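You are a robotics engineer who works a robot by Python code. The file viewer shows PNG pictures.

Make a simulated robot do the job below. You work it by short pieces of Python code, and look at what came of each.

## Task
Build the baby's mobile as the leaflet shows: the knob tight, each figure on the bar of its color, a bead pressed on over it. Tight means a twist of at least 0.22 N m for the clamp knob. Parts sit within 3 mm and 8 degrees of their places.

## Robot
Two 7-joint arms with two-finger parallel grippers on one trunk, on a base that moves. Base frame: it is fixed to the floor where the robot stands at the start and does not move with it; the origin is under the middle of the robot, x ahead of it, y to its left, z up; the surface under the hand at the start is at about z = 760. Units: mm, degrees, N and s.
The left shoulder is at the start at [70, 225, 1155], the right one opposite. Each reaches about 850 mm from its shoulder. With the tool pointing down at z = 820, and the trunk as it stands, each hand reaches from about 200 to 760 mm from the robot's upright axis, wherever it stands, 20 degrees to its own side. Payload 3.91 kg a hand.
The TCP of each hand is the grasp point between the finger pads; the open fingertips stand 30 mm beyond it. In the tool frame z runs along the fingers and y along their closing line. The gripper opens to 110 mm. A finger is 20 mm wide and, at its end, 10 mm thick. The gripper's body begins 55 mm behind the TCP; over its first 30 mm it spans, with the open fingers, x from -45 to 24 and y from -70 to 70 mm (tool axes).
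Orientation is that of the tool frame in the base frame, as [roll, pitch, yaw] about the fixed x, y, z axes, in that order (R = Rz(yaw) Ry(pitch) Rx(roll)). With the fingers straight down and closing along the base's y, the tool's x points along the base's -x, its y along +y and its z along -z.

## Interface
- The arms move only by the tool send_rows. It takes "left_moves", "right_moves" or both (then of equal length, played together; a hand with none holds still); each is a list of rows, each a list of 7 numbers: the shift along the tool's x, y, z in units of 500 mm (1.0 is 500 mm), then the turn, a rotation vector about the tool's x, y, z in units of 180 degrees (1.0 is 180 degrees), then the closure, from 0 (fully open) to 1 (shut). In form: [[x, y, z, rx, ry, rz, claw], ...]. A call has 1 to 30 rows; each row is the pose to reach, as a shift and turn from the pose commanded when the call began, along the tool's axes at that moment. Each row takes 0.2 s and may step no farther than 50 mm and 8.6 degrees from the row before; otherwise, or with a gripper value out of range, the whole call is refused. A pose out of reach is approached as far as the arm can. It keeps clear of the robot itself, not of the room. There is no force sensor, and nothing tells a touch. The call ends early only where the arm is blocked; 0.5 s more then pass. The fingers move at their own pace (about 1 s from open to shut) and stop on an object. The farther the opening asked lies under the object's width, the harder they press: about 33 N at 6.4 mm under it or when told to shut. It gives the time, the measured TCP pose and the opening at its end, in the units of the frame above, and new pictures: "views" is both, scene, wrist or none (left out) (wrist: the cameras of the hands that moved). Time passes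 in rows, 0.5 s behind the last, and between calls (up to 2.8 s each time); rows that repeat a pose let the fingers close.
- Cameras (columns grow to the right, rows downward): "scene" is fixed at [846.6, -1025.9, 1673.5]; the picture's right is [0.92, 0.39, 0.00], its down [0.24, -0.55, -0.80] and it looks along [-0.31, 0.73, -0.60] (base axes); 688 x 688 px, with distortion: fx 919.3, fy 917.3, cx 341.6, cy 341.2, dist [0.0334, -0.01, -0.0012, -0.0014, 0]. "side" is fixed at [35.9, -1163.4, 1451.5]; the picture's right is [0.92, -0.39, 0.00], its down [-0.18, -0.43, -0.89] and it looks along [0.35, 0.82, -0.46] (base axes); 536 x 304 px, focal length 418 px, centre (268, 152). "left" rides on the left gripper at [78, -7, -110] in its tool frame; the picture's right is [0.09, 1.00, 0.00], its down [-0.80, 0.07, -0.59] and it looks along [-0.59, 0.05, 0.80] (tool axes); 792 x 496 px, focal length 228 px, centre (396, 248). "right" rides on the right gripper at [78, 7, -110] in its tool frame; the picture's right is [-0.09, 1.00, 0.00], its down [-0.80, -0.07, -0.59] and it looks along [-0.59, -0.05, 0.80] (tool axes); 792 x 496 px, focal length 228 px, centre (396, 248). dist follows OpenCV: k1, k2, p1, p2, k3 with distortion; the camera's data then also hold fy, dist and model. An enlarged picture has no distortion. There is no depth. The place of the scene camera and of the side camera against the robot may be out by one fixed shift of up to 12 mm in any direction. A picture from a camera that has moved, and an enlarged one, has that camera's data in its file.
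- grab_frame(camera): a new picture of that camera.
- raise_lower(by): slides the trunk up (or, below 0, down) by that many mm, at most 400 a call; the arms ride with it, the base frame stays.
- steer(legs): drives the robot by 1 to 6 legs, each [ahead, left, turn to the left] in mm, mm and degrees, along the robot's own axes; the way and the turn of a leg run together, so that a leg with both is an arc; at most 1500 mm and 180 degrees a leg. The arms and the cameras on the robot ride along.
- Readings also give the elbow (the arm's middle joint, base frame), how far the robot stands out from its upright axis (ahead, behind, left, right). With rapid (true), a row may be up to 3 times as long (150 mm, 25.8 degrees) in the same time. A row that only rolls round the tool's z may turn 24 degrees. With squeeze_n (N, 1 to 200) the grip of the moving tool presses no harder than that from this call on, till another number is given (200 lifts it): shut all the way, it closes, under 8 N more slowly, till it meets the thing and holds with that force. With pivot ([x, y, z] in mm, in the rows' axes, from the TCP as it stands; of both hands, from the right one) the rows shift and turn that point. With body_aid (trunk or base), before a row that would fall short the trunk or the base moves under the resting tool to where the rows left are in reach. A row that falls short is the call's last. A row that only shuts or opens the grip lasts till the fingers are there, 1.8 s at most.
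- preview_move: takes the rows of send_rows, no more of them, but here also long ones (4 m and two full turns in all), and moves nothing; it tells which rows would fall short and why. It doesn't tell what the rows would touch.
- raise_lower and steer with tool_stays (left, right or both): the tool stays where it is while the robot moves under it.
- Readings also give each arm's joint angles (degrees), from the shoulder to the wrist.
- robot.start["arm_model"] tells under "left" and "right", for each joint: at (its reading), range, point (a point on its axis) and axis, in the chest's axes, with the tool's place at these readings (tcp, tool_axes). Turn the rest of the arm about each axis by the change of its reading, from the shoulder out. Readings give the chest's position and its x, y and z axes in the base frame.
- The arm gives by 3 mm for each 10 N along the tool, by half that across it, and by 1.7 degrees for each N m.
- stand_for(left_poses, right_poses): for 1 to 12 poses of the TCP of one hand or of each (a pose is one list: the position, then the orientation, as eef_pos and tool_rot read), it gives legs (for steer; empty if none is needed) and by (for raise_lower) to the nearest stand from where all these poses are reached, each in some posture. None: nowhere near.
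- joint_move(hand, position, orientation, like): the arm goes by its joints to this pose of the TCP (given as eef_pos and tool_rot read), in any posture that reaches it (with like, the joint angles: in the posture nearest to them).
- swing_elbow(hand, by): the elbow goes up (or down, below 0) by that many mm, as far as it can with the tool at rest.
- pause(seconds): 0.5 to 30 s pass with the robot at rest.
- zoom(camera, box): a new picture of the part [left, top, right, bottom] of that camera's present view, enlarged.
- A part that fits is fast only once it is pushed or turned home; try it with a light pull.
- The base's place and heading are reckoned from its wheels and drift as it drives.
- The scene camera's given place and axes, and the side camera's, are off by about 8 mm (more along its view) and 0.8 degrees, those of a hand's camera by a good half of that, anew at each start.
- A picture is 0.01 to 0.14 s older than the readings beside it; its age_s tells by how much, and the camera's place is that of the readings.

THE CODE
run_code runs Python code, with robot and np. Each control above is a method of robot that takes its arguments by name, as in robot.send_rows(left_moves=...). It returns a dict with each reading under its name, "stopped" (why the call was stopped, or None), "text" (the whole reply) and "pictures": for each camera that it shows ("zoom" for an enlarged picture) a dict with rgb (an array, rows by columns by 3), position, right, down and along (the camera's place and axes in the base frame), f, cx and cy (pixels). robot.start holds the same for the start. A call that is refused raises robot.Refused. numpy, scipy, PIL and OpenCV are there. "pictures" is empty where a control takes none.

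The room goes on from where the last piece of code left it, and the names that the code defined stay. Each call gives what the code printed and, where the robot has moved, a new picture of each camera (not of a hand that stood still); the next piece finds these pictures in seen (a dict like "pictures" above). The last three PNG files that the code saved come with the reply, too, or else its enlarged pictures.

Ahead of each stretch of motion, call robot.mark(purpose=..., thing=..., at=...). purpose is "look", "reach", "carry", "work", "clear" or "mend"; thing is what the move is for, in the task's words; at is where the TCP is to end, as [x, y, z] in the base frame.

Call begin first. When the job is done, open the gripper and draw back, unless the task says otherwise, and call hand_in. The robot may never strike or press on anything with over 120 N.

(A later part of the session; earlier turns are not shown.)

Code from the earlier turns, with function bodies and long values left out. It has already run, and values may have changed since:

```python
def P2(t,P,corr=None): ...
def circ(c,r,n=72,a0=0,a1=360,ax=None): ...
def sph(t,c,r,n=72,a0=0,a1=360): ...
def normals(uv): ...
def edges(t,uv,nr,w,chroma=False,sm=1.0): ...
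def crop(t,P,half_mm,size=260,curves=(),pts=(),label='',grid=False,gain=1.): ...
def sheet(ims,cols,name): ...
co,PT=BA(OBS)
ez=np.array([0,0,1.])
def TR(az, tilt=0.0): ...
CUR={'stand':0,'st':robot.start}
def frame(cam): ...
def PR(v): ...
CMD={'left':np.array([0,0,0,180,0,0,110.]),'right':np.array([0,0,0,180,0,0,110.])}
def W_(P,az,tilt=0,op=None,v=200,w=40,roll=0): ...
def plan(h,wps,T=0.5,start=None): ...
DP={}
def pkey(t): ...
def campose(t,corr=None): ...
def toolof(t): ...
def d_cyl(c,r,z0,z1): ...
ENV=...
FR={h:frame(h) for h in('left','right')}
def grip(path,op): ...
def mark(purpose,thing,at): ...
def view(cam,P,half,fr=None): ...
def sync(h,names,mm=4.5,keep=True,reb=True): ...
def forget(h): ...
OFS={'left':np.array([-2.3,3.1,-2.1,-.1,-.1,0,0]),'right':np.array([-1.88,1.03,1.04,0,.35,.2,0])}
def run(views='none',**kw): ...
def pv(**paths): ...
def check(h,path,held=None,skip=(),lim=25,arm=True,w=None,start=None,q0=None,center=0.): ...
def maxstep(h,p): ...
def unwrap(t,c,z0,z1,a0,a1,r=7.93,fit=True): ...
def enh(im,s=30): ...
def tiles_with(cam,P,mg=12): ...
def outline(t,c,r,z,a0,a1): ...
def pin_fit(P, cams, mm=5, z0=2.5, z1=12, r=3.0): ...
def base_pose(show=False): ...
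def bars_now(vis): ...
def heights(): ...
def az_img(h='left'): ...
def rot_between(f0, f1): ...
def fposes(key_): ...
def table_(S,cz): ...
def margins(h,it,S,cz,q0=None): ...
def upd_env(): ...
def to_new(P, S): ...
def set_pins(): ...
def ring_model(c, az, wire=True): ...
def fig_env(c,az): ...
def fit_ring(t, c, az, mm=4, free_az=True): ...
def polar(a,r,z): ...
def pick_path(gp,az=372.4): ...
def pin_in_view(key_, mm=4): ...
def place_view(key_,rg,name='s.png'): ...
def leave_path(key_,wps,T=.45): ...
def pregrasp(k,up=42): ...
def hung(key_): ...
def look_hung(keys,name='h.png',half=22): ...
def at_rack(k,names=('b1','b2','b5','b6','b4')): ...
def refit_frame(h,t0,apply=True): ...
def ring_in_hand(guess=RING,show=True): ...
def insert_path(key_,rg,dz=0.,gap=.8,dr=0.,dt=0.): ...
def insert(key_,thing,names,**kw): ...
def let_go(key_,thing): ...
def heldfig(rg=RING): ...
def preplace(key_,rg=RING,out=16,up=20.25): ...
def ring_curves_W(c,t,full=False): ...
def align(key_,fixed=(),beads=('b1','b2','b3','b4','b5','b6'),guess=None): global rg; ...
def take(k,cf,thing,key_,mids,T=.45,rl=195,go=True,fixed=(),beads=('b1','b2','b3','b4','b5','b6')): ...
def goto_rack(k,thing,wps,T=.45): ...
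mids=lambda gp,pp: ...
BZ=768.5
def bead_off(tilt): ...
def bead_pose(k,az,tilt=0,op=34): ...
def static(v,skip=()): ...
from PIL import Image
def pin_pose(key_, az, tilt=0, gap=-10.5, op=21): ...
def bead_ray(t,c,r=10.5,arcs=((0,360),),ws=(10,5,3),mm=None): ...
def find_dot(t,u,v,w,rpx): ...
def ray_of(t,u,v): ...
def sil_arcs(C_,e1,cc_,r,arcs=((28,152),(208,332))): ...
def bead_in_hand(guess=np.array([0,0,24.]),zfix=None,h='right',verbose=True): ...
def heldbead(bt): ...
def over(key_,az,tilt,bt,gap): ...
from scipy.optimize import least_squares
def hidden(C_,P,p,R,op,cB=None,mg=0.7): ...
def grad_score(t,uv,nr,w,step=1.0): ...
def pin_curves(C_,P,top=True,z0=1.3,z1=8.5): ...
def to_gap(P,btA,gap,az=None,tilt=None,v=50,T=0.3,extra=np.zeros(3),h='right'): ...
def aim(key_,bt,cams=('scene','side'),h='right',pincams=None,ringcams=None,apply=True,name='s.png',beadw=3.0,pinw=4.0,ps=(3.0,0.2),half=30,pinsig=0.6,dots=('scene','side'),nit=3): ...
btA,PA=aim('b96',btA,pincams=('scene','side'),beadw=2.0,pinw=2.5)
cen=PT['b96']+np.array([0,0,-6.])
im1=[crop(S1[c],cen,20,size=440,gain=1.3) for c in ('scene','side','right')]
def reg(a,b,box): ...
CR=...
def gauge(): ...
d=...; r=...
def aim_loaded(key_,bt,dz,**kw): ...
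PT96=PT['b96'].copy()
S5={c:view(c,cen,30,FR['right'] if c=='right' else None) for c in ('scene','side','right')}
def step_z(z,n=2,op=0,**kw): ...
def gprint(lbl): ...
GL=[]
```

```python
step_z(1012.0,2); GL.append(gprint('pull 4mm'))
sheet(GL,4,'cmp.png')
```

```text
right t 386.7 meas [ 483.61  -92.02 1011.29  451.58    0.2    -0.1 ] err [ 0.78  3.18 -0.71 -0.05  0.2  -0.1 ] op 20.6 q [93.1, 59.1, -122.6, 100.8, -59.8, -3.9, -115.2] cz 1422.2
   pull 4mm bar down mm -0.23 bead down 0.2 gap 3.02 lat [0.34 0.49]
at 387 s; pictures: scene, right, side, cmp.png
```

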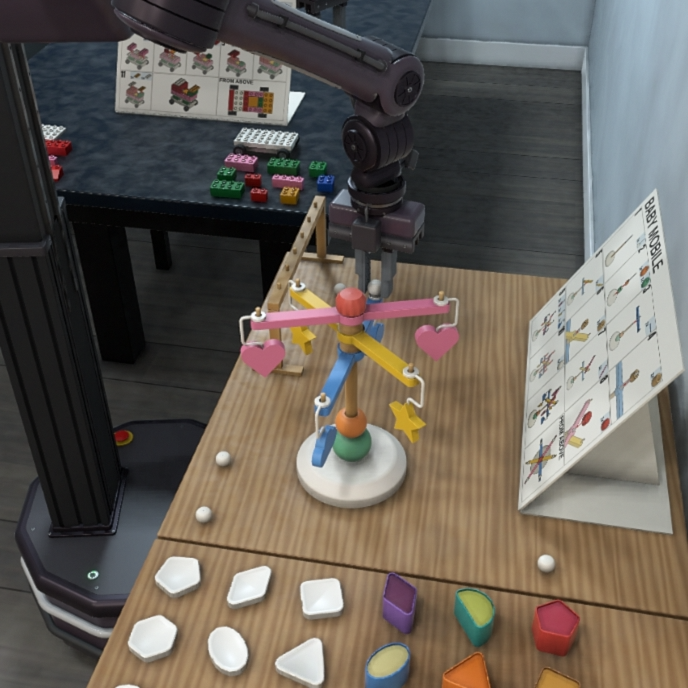

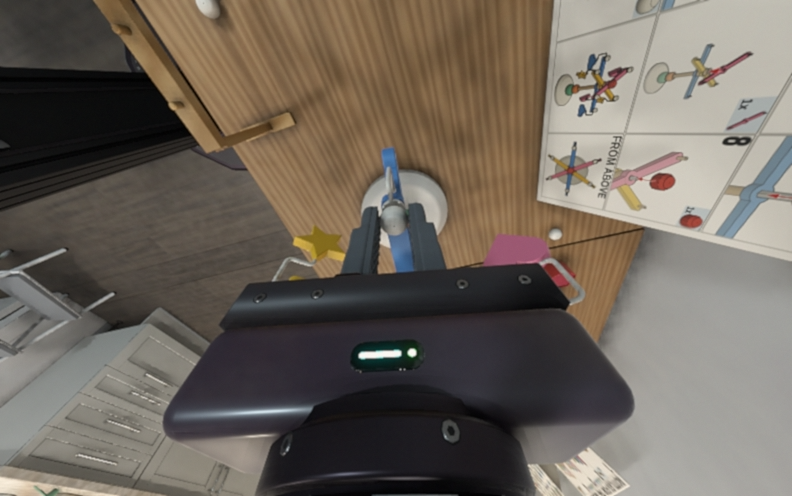

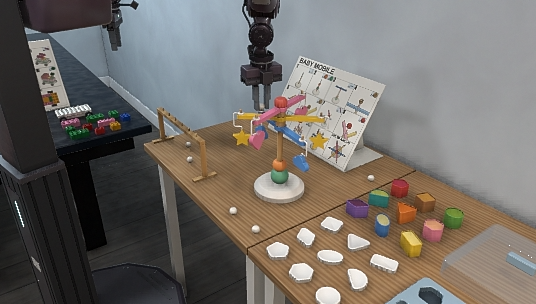

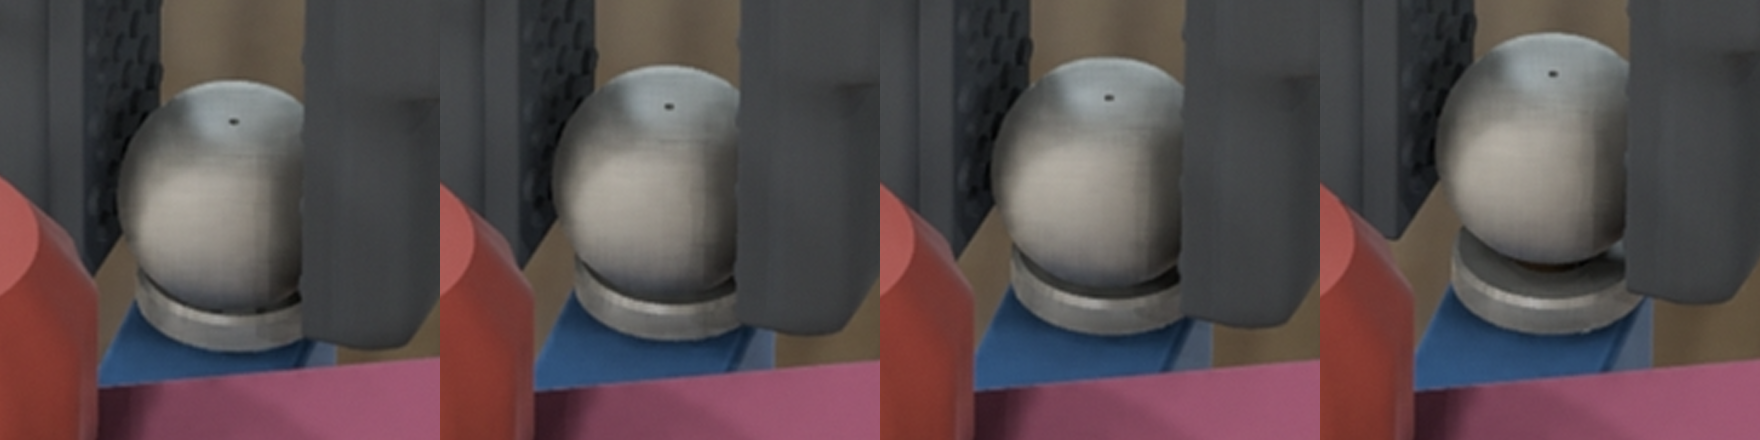

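```python
mark('mend','bead',CMD['right'][:3])
step_z(1012.0,1,op=26); GL=[gprint('loose')]
def free_bead(key_,guess=None,cams=('scene','side','right'),name='s.png',half=22):
    """bead sitting on its pin: centre relative to the ring, all cameras"""
    h='right'
    if h in cams:
        forget(h); FR[h]=frame(h); k=pkey(FR[h]); DP[k]=np.zeros(6)
        p,R=toolof(FR[h]); A=[]
        for i in range(3):
            DP[k]=np.eye(6)[i]; A.append(toolof(FR[h])[0]-p)
        DP[k]=np.r_[np.linalg.solve(np.array(A).T,CMD[h][:3]-p),0,0,0]
    p,R=toolof(FR[h]) if h in cams else (CMD[h][:3],PR(CMD[h]))
    op=CUR['st'][h+'_opening']; P=PT[key_]; c0=P+(np.array([0,0,-1.5]) if guess is None else guess)
    T={c:view(c,c0-3*ez,30,FR[h] if c==h else None) for c in cams}
    return T,c0
T6,c0=free_bead('b96')
sheet([crop(S[c],cen,20,size=440,gain=1.3) for S in (S5,T6) for c in ('scene','side','right')],3,'cmp.png')
```

```text
right t 387.5 meas [ 483.61  -92.12 1011.49  451.58    0.2    -0.1 ] err [ 0.78  3.08 -0.51 -0.05  0.2  -0.1 ] op 26.4 q [93.1, 59.0, -122.5, 100.7, -59.9, -3.9, -115.1] cz 1422.2
   loose bar down mm -0.25 bead down 3.93 gap -0.74 lat [ 0.36 -0.16]
at 388 s; pictures: scene, right, side, cmp.png
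```

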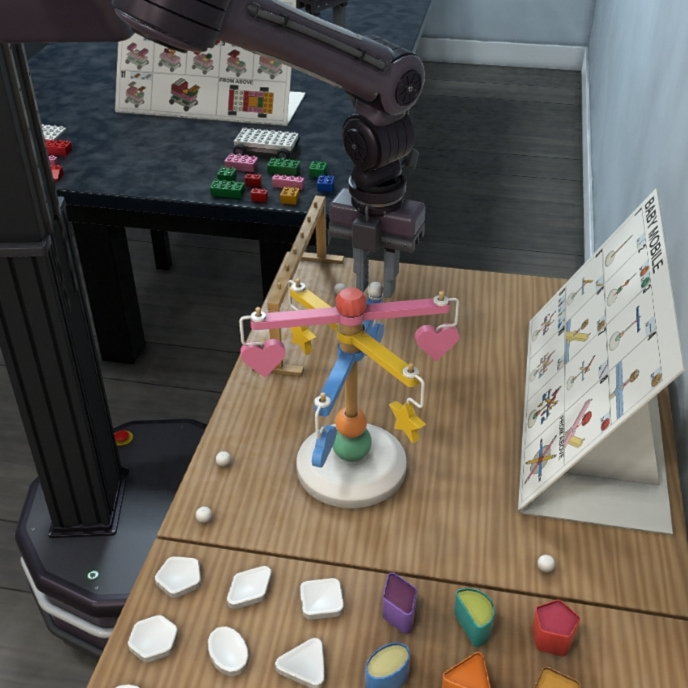

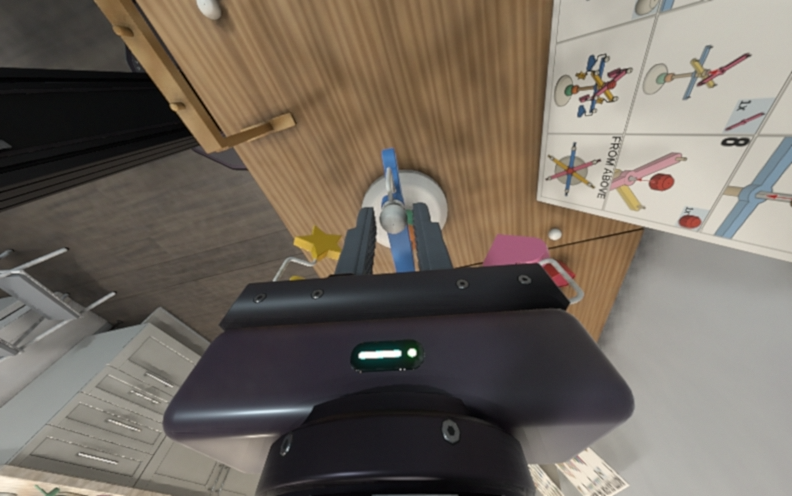

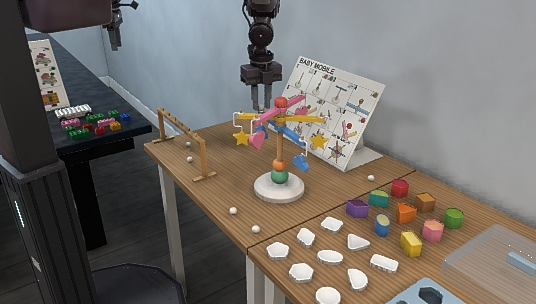

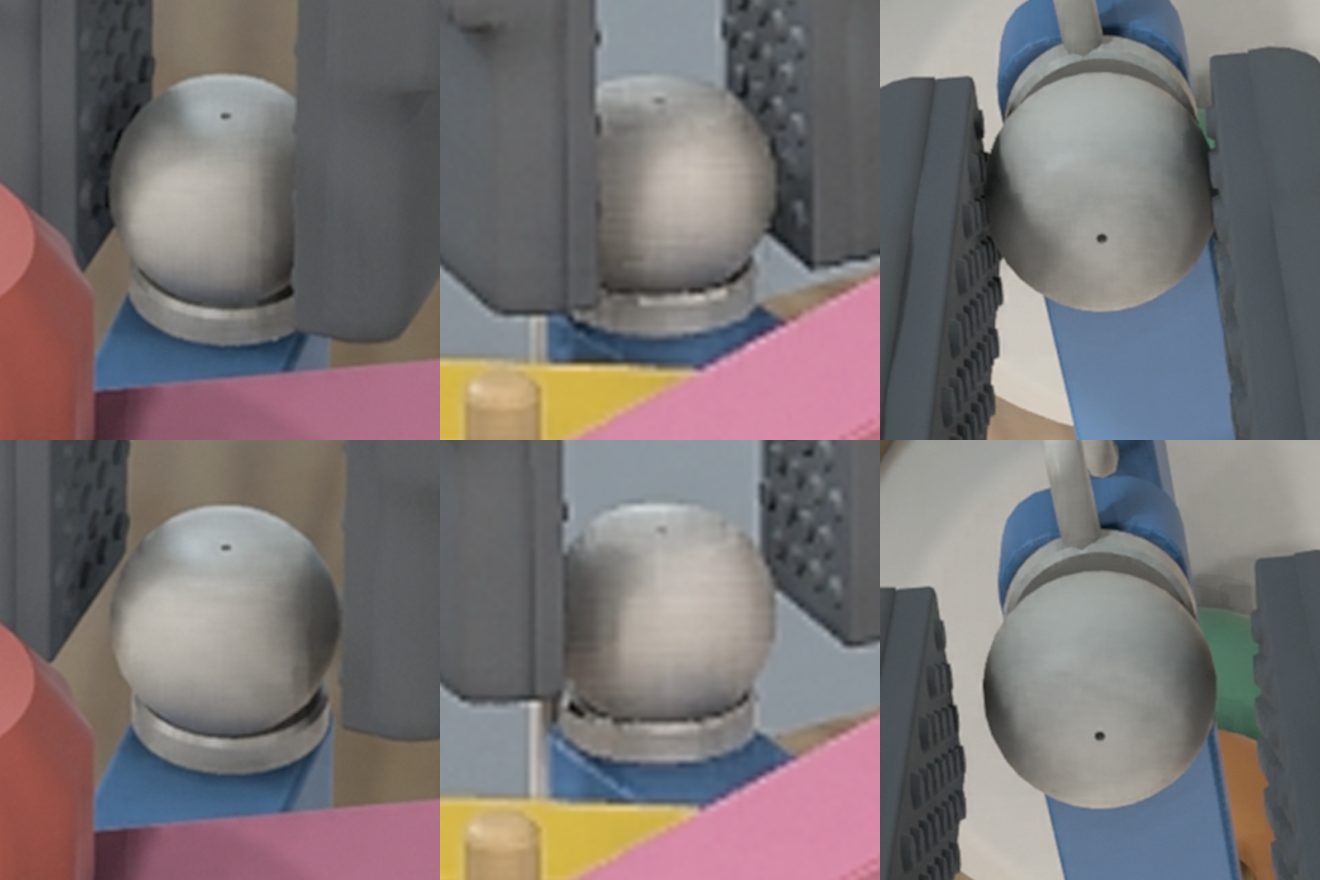

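```python
ims=[]
for key_ in ('b276','y332','p212','p32'):
    P=PT[key_]
    t=view('scene',P-6*ez,25)
    ims.append(crop(t,P-7*ez,14,size=600,gain=1.1,curves=[circ(P,2.1,16),circ(P-10.5*ez,9.05,36),circ(P-14*ez,9.05,36)]))
sheet(ims,2,'s.png')
t=frame('right')
r=robot.zoom(camera='right',box=[655,95,792,230])
Image.fromarray(r['pictures']['zoom']['rgb']).save('z.png')
```

```text
at 388 s; pictures: s.png, z.png
```

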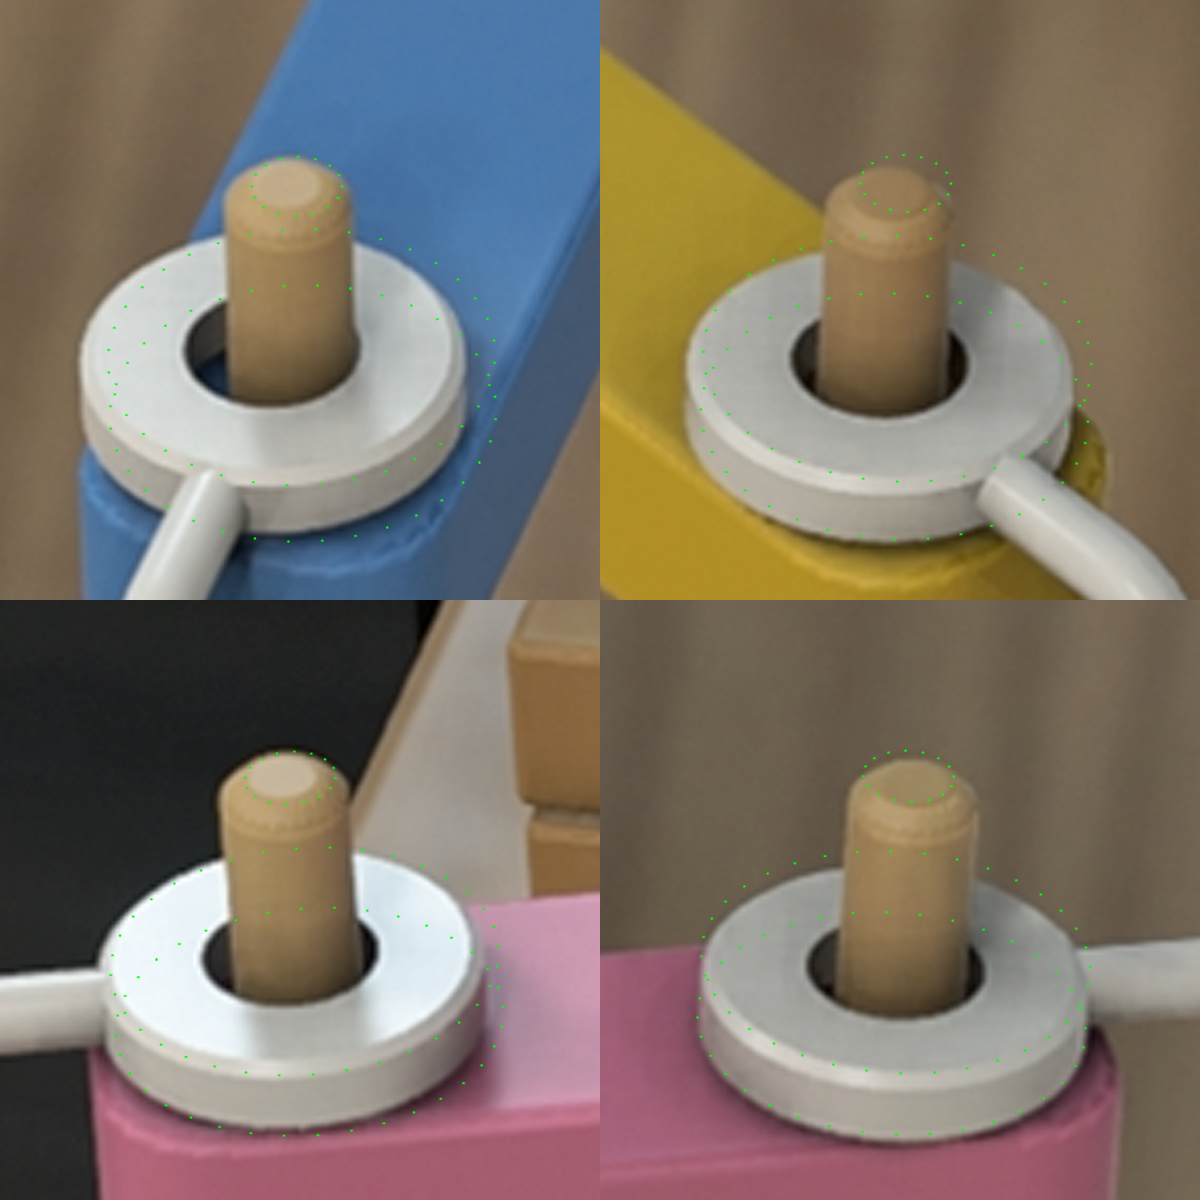

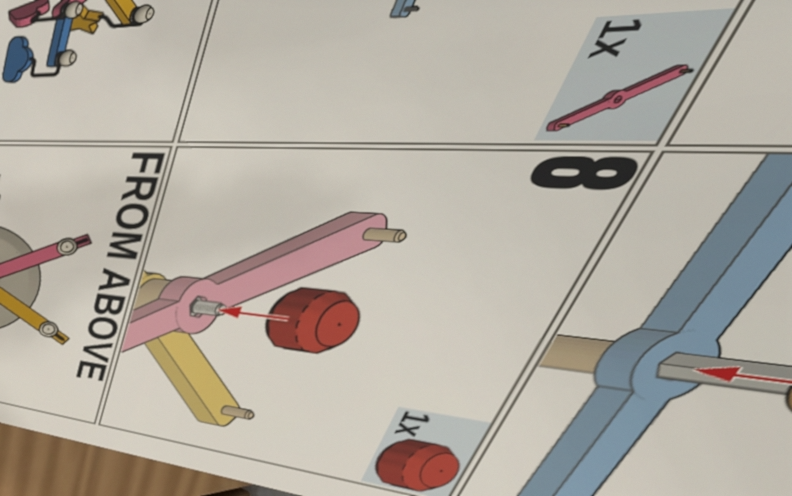

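```python
def bead3d(c0,cams=('scene','side'),T=None,verbose=True):
    h='right'; p,R=CMD[h][:3],PR(CMD[h]); op=CUR['st'][h+'_opening']
    T={c:view(c,c0-3*ez,30,None) for c in cams} if T is None else T
    x=np.zeros(3)
    mm=lambda c: np.linalg.norm(c0-campose(T[c])[0])/T[c]['f']
    cur=lambda c,x: sil_arcs(campose(T[c])[0],np.cross(c0-campose(T[c])[0],ez),c0+x,10.45,arcs=((0,356),))[0]
    for w in ('c',1.2,0.8,0.6):
        data=[];dd=[]
        for c in cams:
            Q=cur(c,x); m=~hidden(campose(T[c])[0],Q,p,R,op,mg=0.8)&(Q[:,2]-(c0+x)[2]<7.6)&(Q[:,2]-(c0+x)[2]>-5.5)
            uv=P2(T[c],Q); nr=normals(uv)
            if m.sum()<5: data.append((uv,nr,m*0.)); continue
            if w=='c': sh,q=grad_score(T[c],uv[m],nr[m],int(2.5/mm(c))); data.append((uv+sh,nr,m*1.))
            else:
                e,g=edges(T[c],uv,nr,max(3,int(w/mm(c))),True); data.append((e,nr,m*np.clip(g/np.median(g[m]),0,1)))
                D=(c0+x+8*ez)[None]
                if not hidden(campose(T[c])[0],D,p,R,op,mg=1)[0]:
                    u,v=P2(T[c],D)[0]; u1,v1,sc=find_dot(T[c],u,v,1.8/mm(c),max(0.45/mm(c),1.2))
                    if sc>0.06: dd.append((c,np.array([u1,v1])))
        def f(x):
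            r=[]
            for c,(e,nr,g) in zip(cams,data):
                z=((P2(T[c],cur(c,x))-e)*nr).sum(1)*mm(c); z=np.sign(z)*0.35*np.sqrt(np.log1p((z/0.35)**2))
                r.append(z*g/0.25*np.sqrt(4/max((g>0).sum(),8)))
            for c,uv in dd: r.append((P2(T[c],c0+x+8*ez)[0]-uv)*mm(c)/(0.15 if c=='scene' else 0.3))
            return np.concatenate(r+[x/3])
        x=least_squares(f,x).x
    bead3d.ims=[crop(T[c],c0-4*ez,20,size=400,gain=1.25,curves=[cur(c,x)[d[2]>0],(c0+x+8*ez)[None]]) for c,d in zip(cams,data)]
    if verbose: print('bead',np.round(c0+x,2),'dots',[d[0] for d in dd])
    return c0+x
PIN96=np.array([482.82,-94.62,985.87])
b_loose=bead3d(PIN96-1.7*ez); print('rel',np.round(b_loose-PIN96,2)); I0=bead3d.ims
v=CMD['right'].copy(); v[2]=1008.2; v[6]=26
v2=v.copy(); v2[6]=0
run(right=np.array([v,v2]),squeeze_n=200)
GL.append(gprint('gripped'))
mark('work','bead',[482.8,-95.2,1008.2])
step_z(997.0,4); GL.append(gprint('30N'))
b_p=bead3d(PIN96-4*ez); print('rel',np.round(b_p-PIN96,2)); I1=bead3d.ims
step_z(1007.0,3); GL.append(gprint('eased'))
step_z(1007.0,1,op=26); GL.append(gprint('released'))
b_r=bead3d(PIN96-1.7*ez); print('rel',np.round(b_r-PIN96,2)); I2=bead3d.ims
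T7,c0=free_bead('b96')
sheet([crop(S[c],cen,20,size=440,gain=1.3) for S in (T6,T7) for c in ('scene','side','right')],3,'cmp.png')
sheet(I0+I1+I2,4,'s.png')
```

```text
bead [482.75 -94.81 984.16] dots ['scene', 'side']
rel [-0.07 -0.19 -1.71]
right t 388.2 meas [ 483.11  -92.72 1008.09  451.68    0.1     0.  ] err [ 0.28  2.48 -0.11  0.05  0.1   0.  ] op 19.5 q [92.6, 58.7, -122.6, 100.2, -59.5, -3.9, -115.4] cz 1422.2
   gripped bar down mm -0.22 bead down 3.87 gap -0.65 lat [0.41 0.65]
right t 389.4 meas [ 483.31  -91.31 1001.69  451.48    0.1    -0.2 ] err [ 0.48  3.88  4.69 -0.15  0.1  -0.2 ] op 18.9 q [91.6, 58.1, -122.6, 99.2, -58.5, -4.1, -115.6] cz 1422.1
   30N bar down mm 1.58 bead down 5.65 gap -0.63 lat [0.81 1.15]
bead [483.83 -94.21 982.26] dots ['scene']
rel [ 1.01  0.41 -3.61]
right t 390.3 meas [ 482.41  -92.31 1004.49  451.58    0.2    -0.1 ] err [-0.42  2.88 -2.51 -0.05  0.2  -0.1 ] op 18.9 q [92.0, 58.7, -122.5, 100.0, -59.0, -4.2, -115.5] cz 1420.2
   eased bar down mm 0.33 bead down 3.93 gap -0.15 lat [1.   1.01]
right t 391.8 meas [ 483.11  -91.31 1003.79  451.58    0.3     0.  ] err [ 0.28  3.88 -3.21 -0.05  0.3   0.  ] op 25.8 q [92.0, 58.6, -122.4, 100.0, -59.1, -4.1, -115.4] cz 1420.5
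   released bar down mm -0.19 bead down 3.29 gap -0.04 lat [0.63 0.4 ]
bead [483.3  -94.86 984.9 ] dots ['scene', 'side']
rel [ 0.48 -0.24 -0.97]
at 392 s; pictures: scene, right, side, cmp.png, s.png
```

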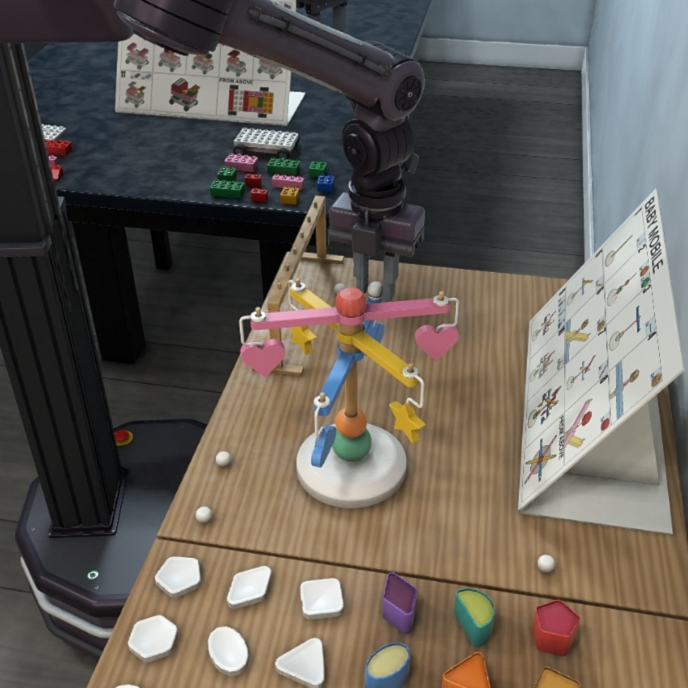

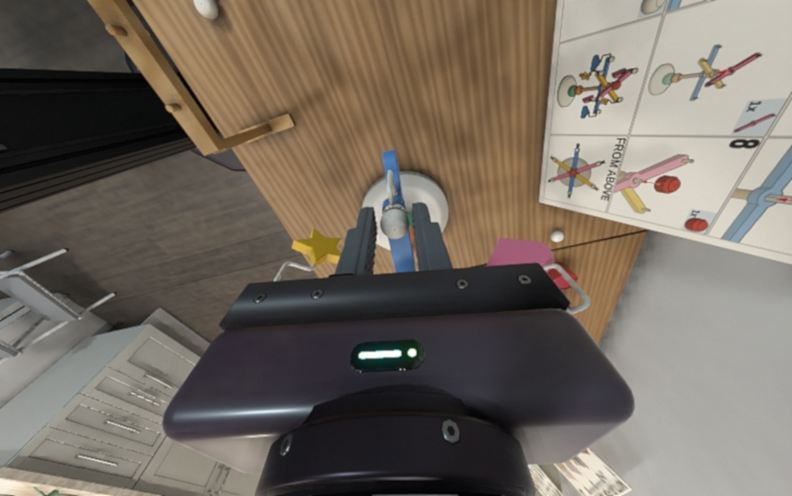

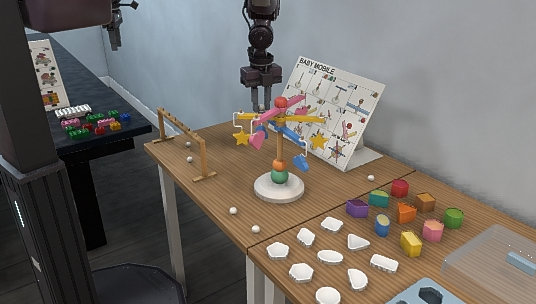

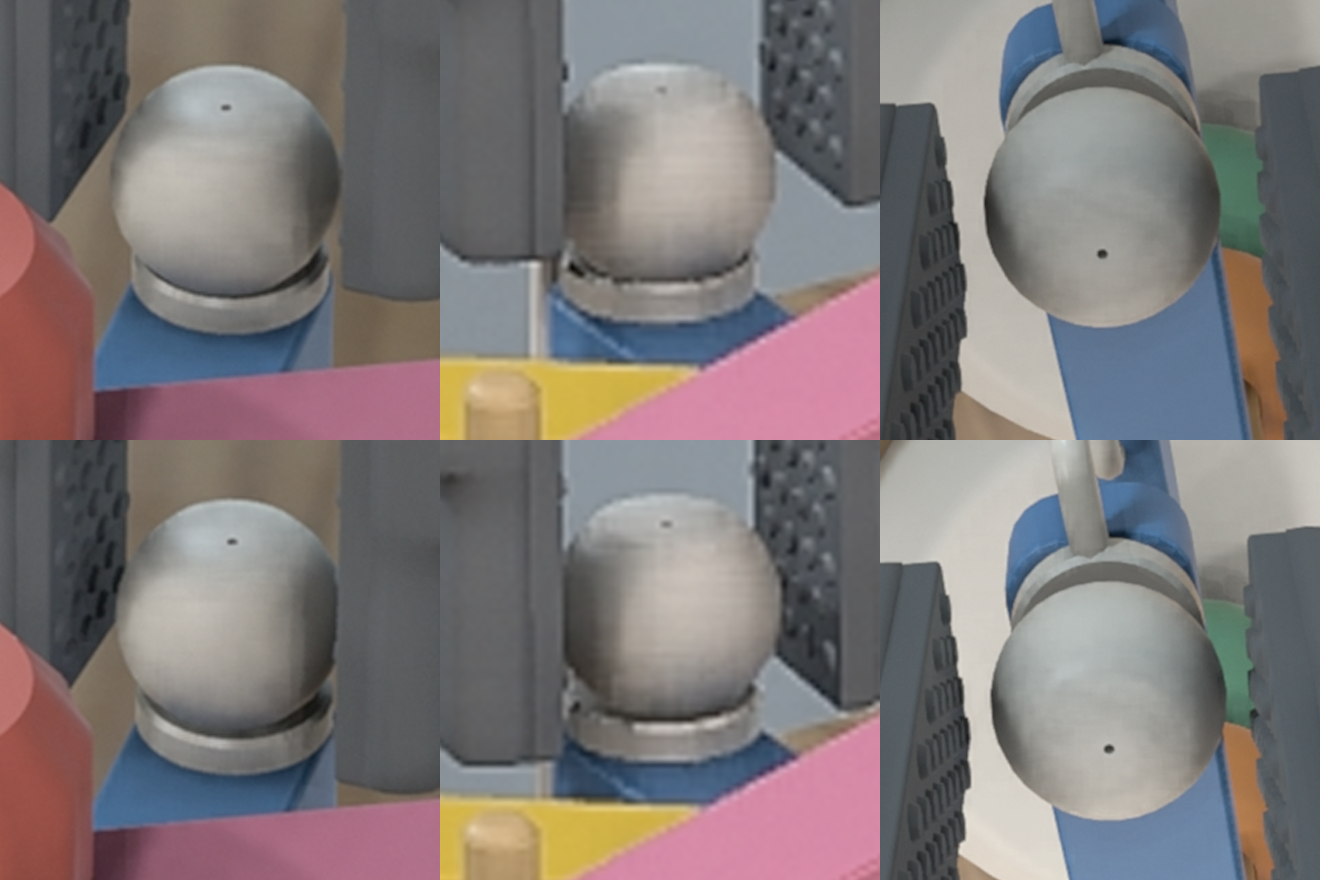

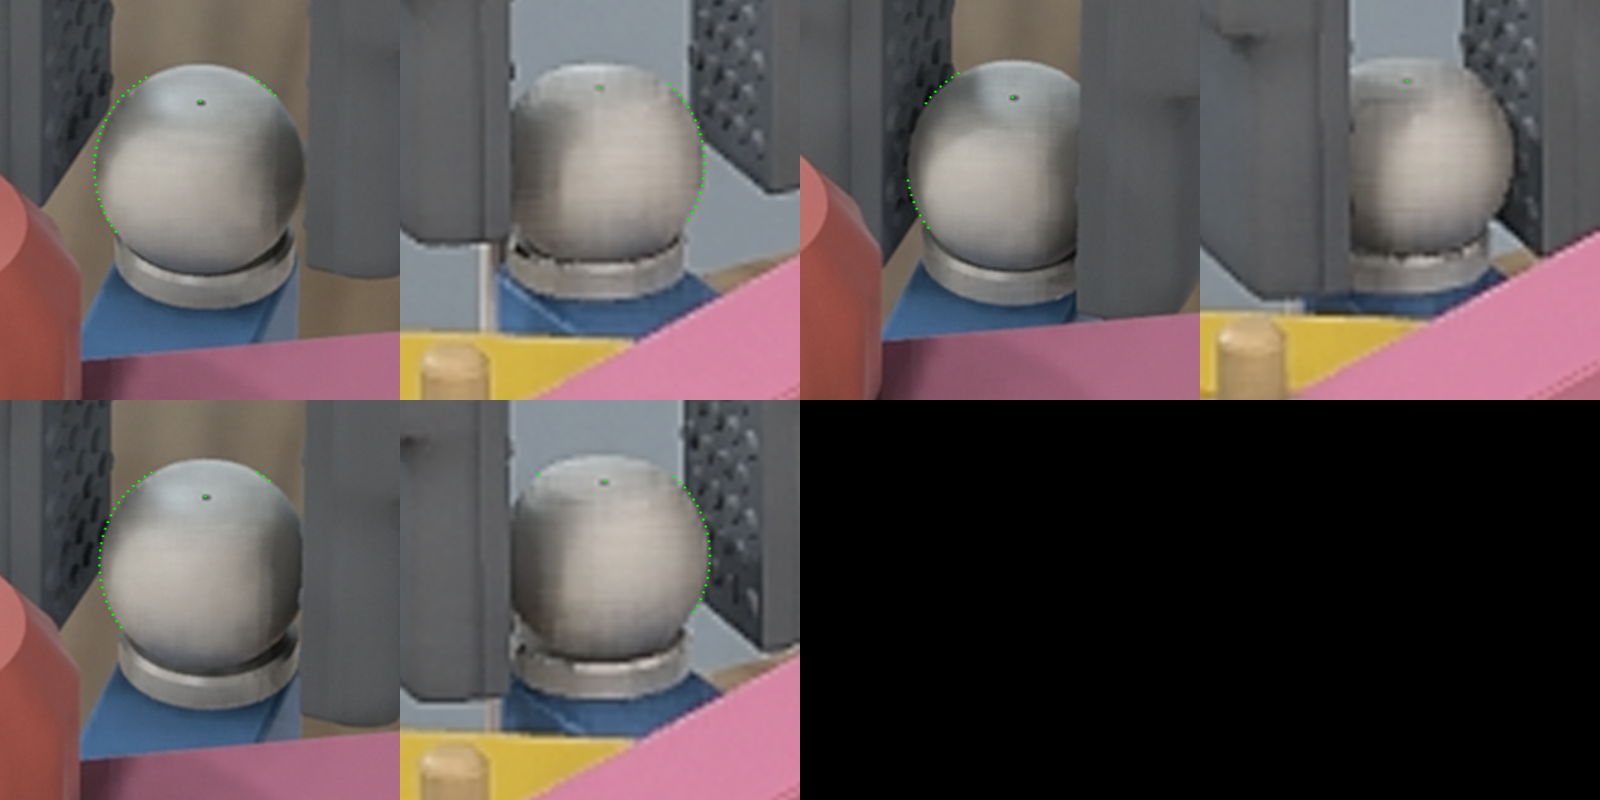

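```python
def placed(key_):
    ENV['B'+key_]=d_cyl(PT[key_][:2],10.5,PT[key_][2]-10,PT[key_][2]+7.2)
placed('b96')
c=CMD['right'].copy()
gp=bead_pose('b5',374,-12); Rg=TR(374,-12); pre=gp[:3]-Rg[:,2]*32
p1=plan('right',[W_(c[:3]+[0,0,22],c[3],0,34,v=90),W_(c[:3]+[-6,26,36],c[3]-8,0,34,v=130)],T=0.35)
p2=plan('right',[W_((440,20,1030),425,-3,34,v=200,w=42),W_((372,150,940),392,-10,34,v=200,w=42),W_(pre+[10,2,35],378,-12,34,v=170),W_(pre,374,-12,34,v=70)],T=0.45,start=p1[-1])
print(len(p1),len(p2),gp)
full=np.vstack([p1,p2]); print(maxstep('right',full))
check('right',full,lim=40)
check('right',np.vstack([full,gp]),lim=40)
pv(right=np.vstack([full,gp]))
```

```text
5 15 [317.42764326 177.33991654 792.95369002 374.         -12.           0.          34.        ]
(np.float64(38.3), np.float64(7.51))
right 20 rows; near: [(('finger', 'Bb96'), (2.1, 0.0)), (('finger', 'Fb96'), (3.9, 0.0)), (('finger', 'blue'), (5.7, 0.0)), (('finger', 'b5'), (21.2, 20.0)), (('body', 'rail'), (24.6, 20.0)), (('finger', 'table'), (32.8, 20.0))] ikerr 0.0 q [  57.   -3. -111.   42.  -60.    1.  -30.]
right 21 rows; near: [(('finger', 'table'), (1.5, 21.0)), (('finger', 'Bb96'), (2.1, 0.0)), (('finger', 'Fb96'), (3.9, 0.0)), (('finger', 'blue'), (5.7, 0.0)), (('finger', 'b5'), (6.3, 21.0)), (('body', 'rail'), (22.6, 20.3))] ikerr 0.0 q [  53.   -9. -114.   30.  -57.    5.  -33.]
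preview 21 rows: every row is in reach
at 392 s; pictures: scene, side
```

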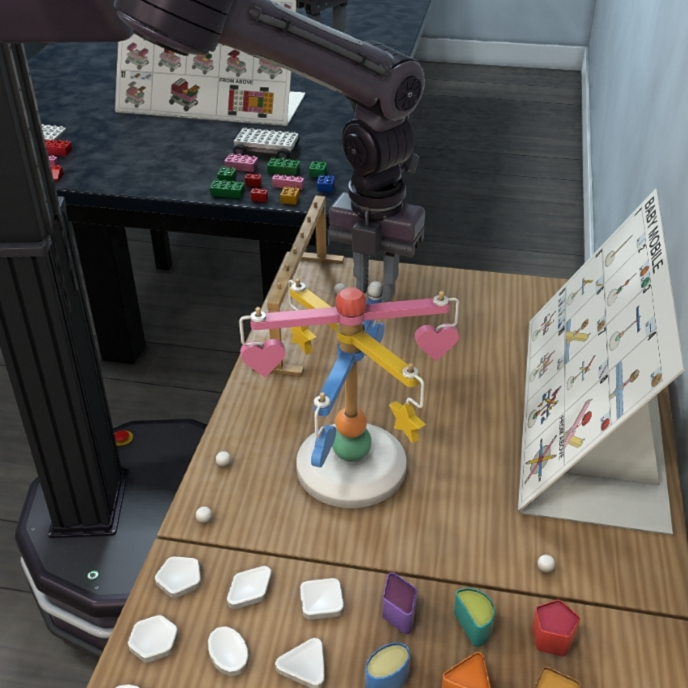

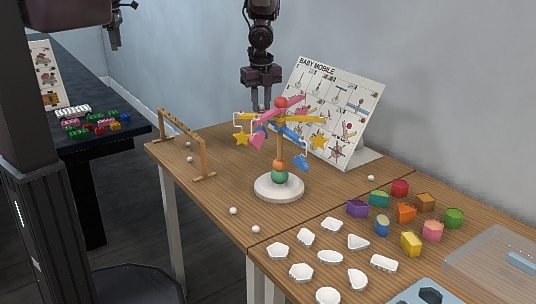

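```python
mark('clear','bead',p1[-1][:3]); run(right=p1)
b=bead3d(PIN96-1.0*ez); print('rel',np.round(b-PIN96,2)); sheet(bead3d.ims,2,'seat.png')
mark('reach','bead',gp[:3]); run(right=p2)
forget('right')
sync('right',['b5','b6'],mm=6)
t=view('right',np.r_[PT['b5'][:2],BZ],25,FR['right'])
sheet([crop(t,np.r_[PT['b5'][:2],BZ],30,size=500,curves=[sph(t,np.r_[PT['b5'][:2],BZ],10.5)],pts=[PT['b5']],gain=1.4)],1,'s.png')
```

```text
right t 393.4 meas [ 476.72  -66.51 1041.    443.78    0.1    -0.09] err [-0.11  2.68 -2.    0.15  0.1  -0.09] op 34.0 q [96.5, 56.9, -120.6, 103.8, -64.4, -2.4, -102.3] cz 1419.9
bead [483.23 -94.53 984.75] dots ['scene', 'side']
rel [ 0.41  0.09 -1.12]
right t 397.4 meas [323.79 182.44 825.12 373.98 -12.    -0.3 ] err [-0.09  3.49  0.86 -0.02 -0.   -0.3 ] op 34.0 q [57.3, -3.2, -111.1, 42.1, -59.5, 1.3, -28.9] cz 1421.6
b5 [-2.95  0.72] 11.35  | b6 [-2.89  0.18] 8.6  | 
dp [ 2.82 -0.69 -0.15 -0.02 -0.    0.23] res [0.4, 0.4]
right true [325.13 180.09 823.87 373.98 -12.11  -0.29] true-cmd [ 1.25  1.14 -0.38 -0.02 -0.11 -0.29] total [ 2.43 -2.28  0.77 -0.11 -0.19 -0.12]
at 397 s; pictures: scene, right, side, seat.png, obs.png, s.png
```

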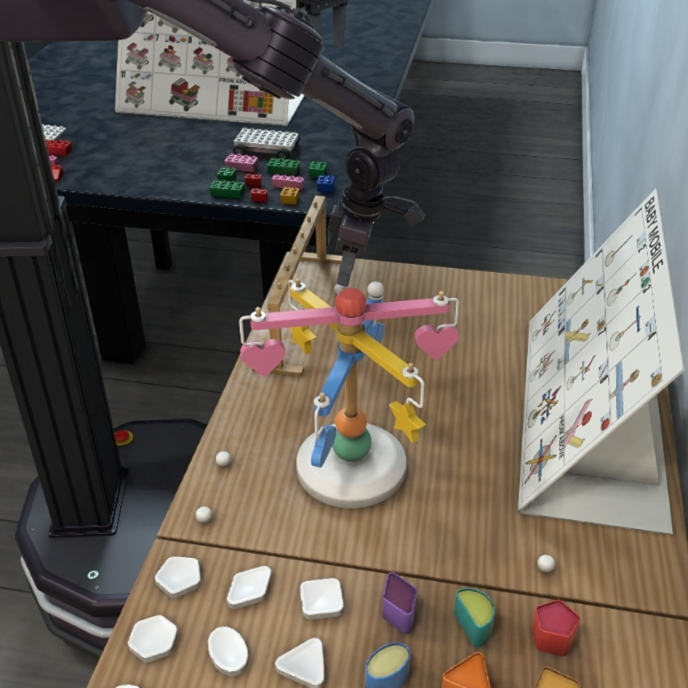

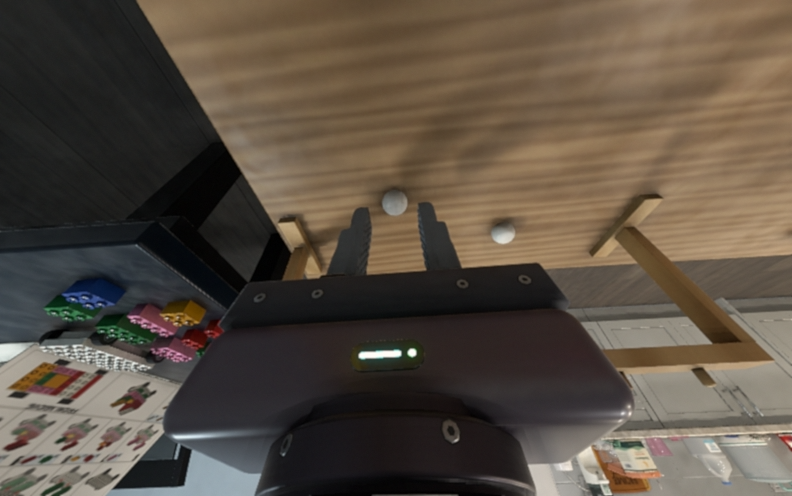

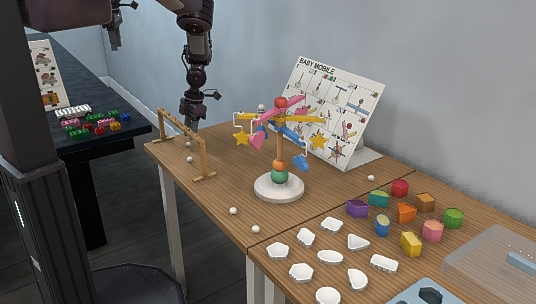

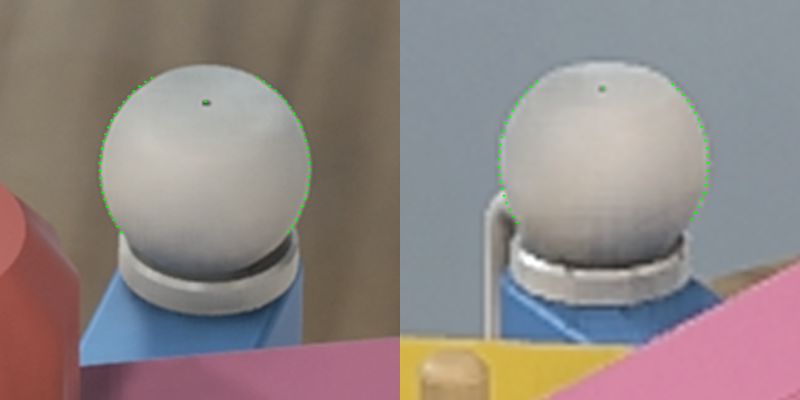

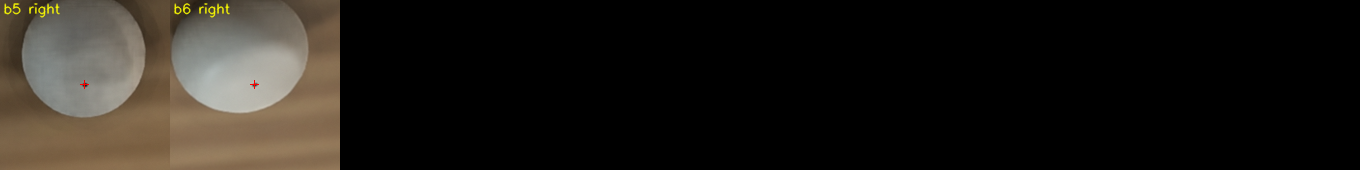

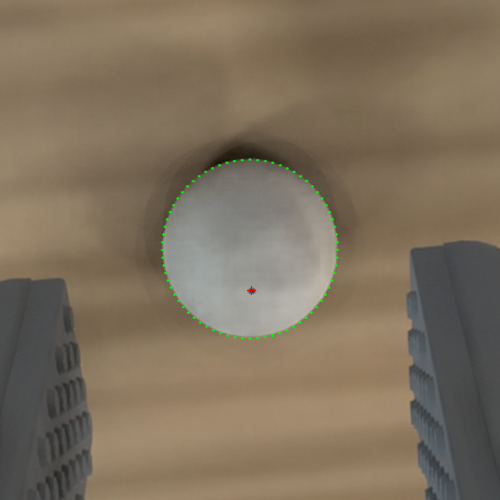

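```python
def grab_bead(k,az,tilt,names):
    gp=bead_pose(k,az,tilt)
    pa=grip(plan('right',[W_(gp[:3],az,tilt,34,v=70)],T=0.3),0)
    run(right=pa)
    forget('right'); FR['right']=frame('right')
    bt,ax=bead_in_hand(np.array([0,0,bead_off(tilt)]))
    ENV.pop(k,None)
    return bt
bt=grab_bead('b5',374,-12,['b6'])
sheet([bead_in_hand.im],1,'s.png')
P_=over('y152',335,-12,bt,20)
pa=plan('right',[W_(gp[:3]+[12,2,45],373,-12,0,v=130),W_((372,120,960),362,-12,0,v=220),W_((392,-40,P_[2]+22),345,-12,0,v=220),W_(P_+[0,6,24],336,-12,0,v=200),W_(P_,335,-12,0,v=45)],T=0.45)
print(len(pa),maxstep('right',pa))
check('right',pa,held=heldbead(bt),lim=40)
pv(right=np.vstack([pa,np.r_[over('y152',335,-12,bt,-18),335,-12,0,0]]))
```

```text
right t 399.4 meas [314.98 179.15 793.22 374.08 -11.9    0.3 ] err [-2.44  1.81  0.26  0.08  0.1   0.3 ] op 19.5 q [53.7, -6.5, -114.1, 35.0, -55.8, 3.5, -30.7] cz 1420.0
bead tool [ 0.07 -0.01 26.28] by radius [ 0.07 -0.01 26.28] world [311.89 179.11 767.17] e 0.26 axis lean deg (x,y) [-1.2 -0.2] dot 0.39
18 (np.float64(42.7), np.float64(3.5))
right 18 rows; near: [(('held', 'table'), (-2.0, 0.0)), (('finger', 'table'), (1.5, 0.0)), (('held', 'yel'), (18.0, 18.0)), (('body', 'rail'), (22.7, 0.3)), (('finger', 'yel'), (23.8, 18.0)), (('held', 'Fy152'), (29.4, 18.0)), (('finger', 'Fy152'), (33.2, 18.0))] ikerr 0.0 q [ 76.  82. -94. 115. -76.   3.  -7.]
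preview 19 rows: every row is in reach
at 399 s; pictures: scene, right, side, s.png
```

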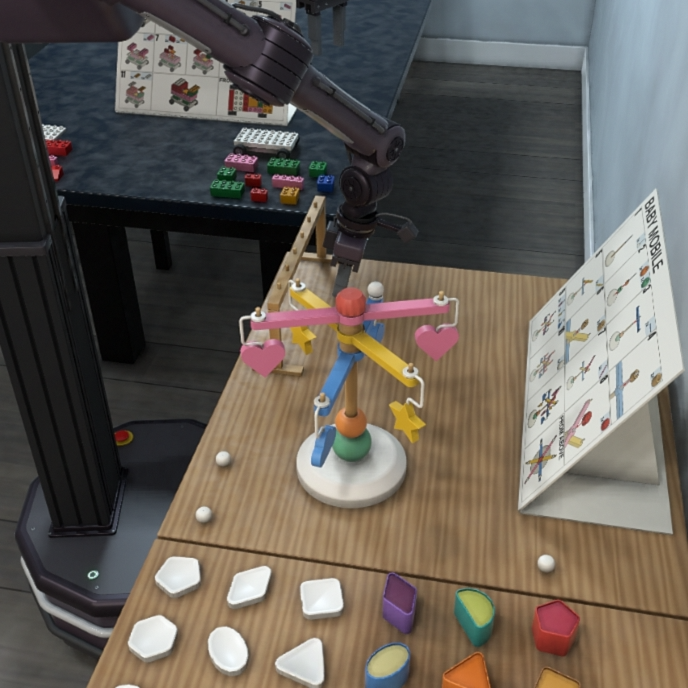

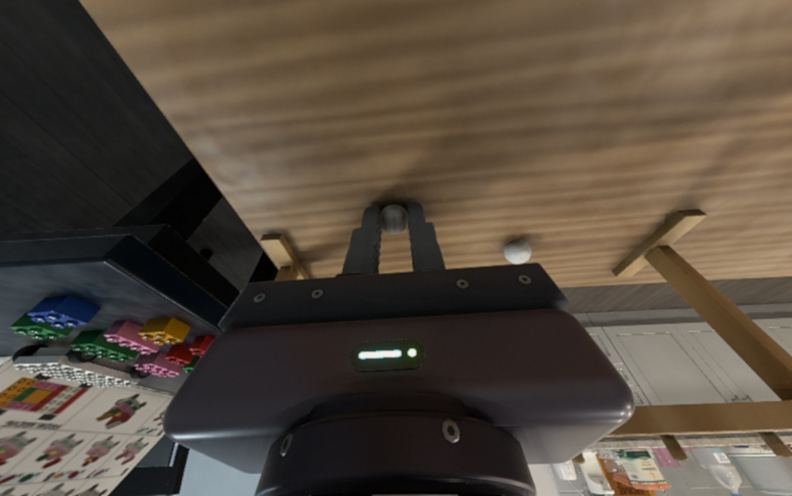

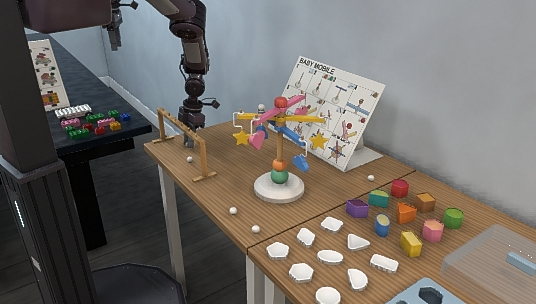

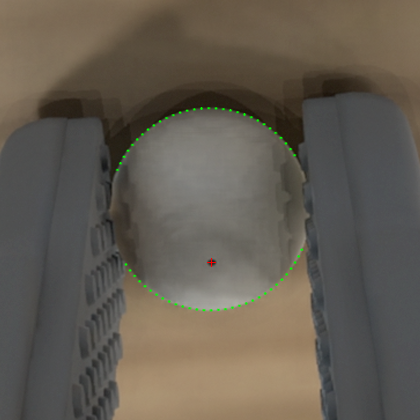

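```python
sync('right',['b5','b6'],mm=5)
p,R=toolof(FR['right']); bt_w=R.T@(np.r_[PT['b5'][:2],BZ]-p); print('by table',np.round(bt_w,2))
bt,ax=bead_in_hand(bt,zfix=0.7*bt_w[2]+0.3*bt[2])
P_=over('y152',335,-12,bt,20)
pa=plan('right',[W_(gp[:3]+[12,2,45],373,-12,0,v=130),W_((372,120,960),362,-12,0,v=220),W_((392,-40,P_[2]+22),345,-12,0,v=220),W_(P_+[0,3,24],336,-12,0,v=200),W_(P_,335,-12,0,v=40)],T=0.45)
mark('carry','bead',over('y152',335,-12,bt,-10))
run(right=pa)
btA,PA=aim('y152',bt,beadw=4,pinw=4.5)
```

```text
b5 [-3.01 -0.58] 9.02  | b6 [-3.32 -1.05] 7.91  | 
dp [ 2.91  0.59 -0.67 -0.04  0.02  0.16] res [0.3, 0.3]
right true [317.64 177.34 793.88 373.93 -11.98   0.21] true-cmd [ 0.22 -0.    0.93 -0.07  0.02  0.21] total [ 2.64 -2.28  1.7  -0.19 -0.16  0.09]
by table [-0.02  0.05 25.95]
bead tool [ 0.2  -0.   26.05] by radius [ 0.07 -0.02 26.28] world [312.56 176.18 768.36] e 0.22 axis lean deg (x,y) [-1.1 -0.1] dot 0.37
right t 403.9 meas [ 401.3  -152.79 1066.    335.08  -11.81   -0.2 ] err [-1.58  1.44 -1.42  0.08  0.19 -0.2 ] op 19.5 q [89.9, 81.1, -109.3, 116.2, -73.6, 3.2, -5.2] cz 1421.1
bead tool [ 0.18 -0.02 26.05] by radius [ 0.22 -0.01 25.98] world [ 396.82 -150.64 1039.46] e 0.12 axis lean deg (x,y) [-0.5  0.8] dot 0.44
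scene bead [-1.7  1.3] 1.8 | side bead [ 0.  -4.1] 2.3 | right ring [-2.2 -0.3] 2.2 | scene ring [ 1.3 -0.2] 1.3 | side ring [ 0.  -1.4] 1.2 | 
res [('scene', 'bead', 32, 0.13), ('side', 'bead', 7, 0.27), ('right', 'pin', 49, 0.15), ('scene', 'pin', 56, 0.19), ('side', 'pin', 46, 0.19), ('right', 'ring', 51, 0.09), ('scene', 'ring', 42, 0.2), ('side', 'ring', 29, 0.05)] dots []
x [ 1.68  0.17 -1.13  0.02  0.04  0.04  0.03  0.96 -0.    0.03  0.81 -0.17] bead-pin [-1.56 -1.52 26.61] +- [0.27 0.25 0.42] pin [ 398.17 -151.06 1013.73]
right true [ 401.33 -154.68 1065.87  335.31  -11.84   -0.19] true-cmd [-1.54 -0.45 -1.55  0.31  0.16 -0.19] total [ 1.1  -2.73  0.15  0.12 -0.   -0.1 ]
at 404 s; pictures: scene, right, side, obs.png, s.png
```

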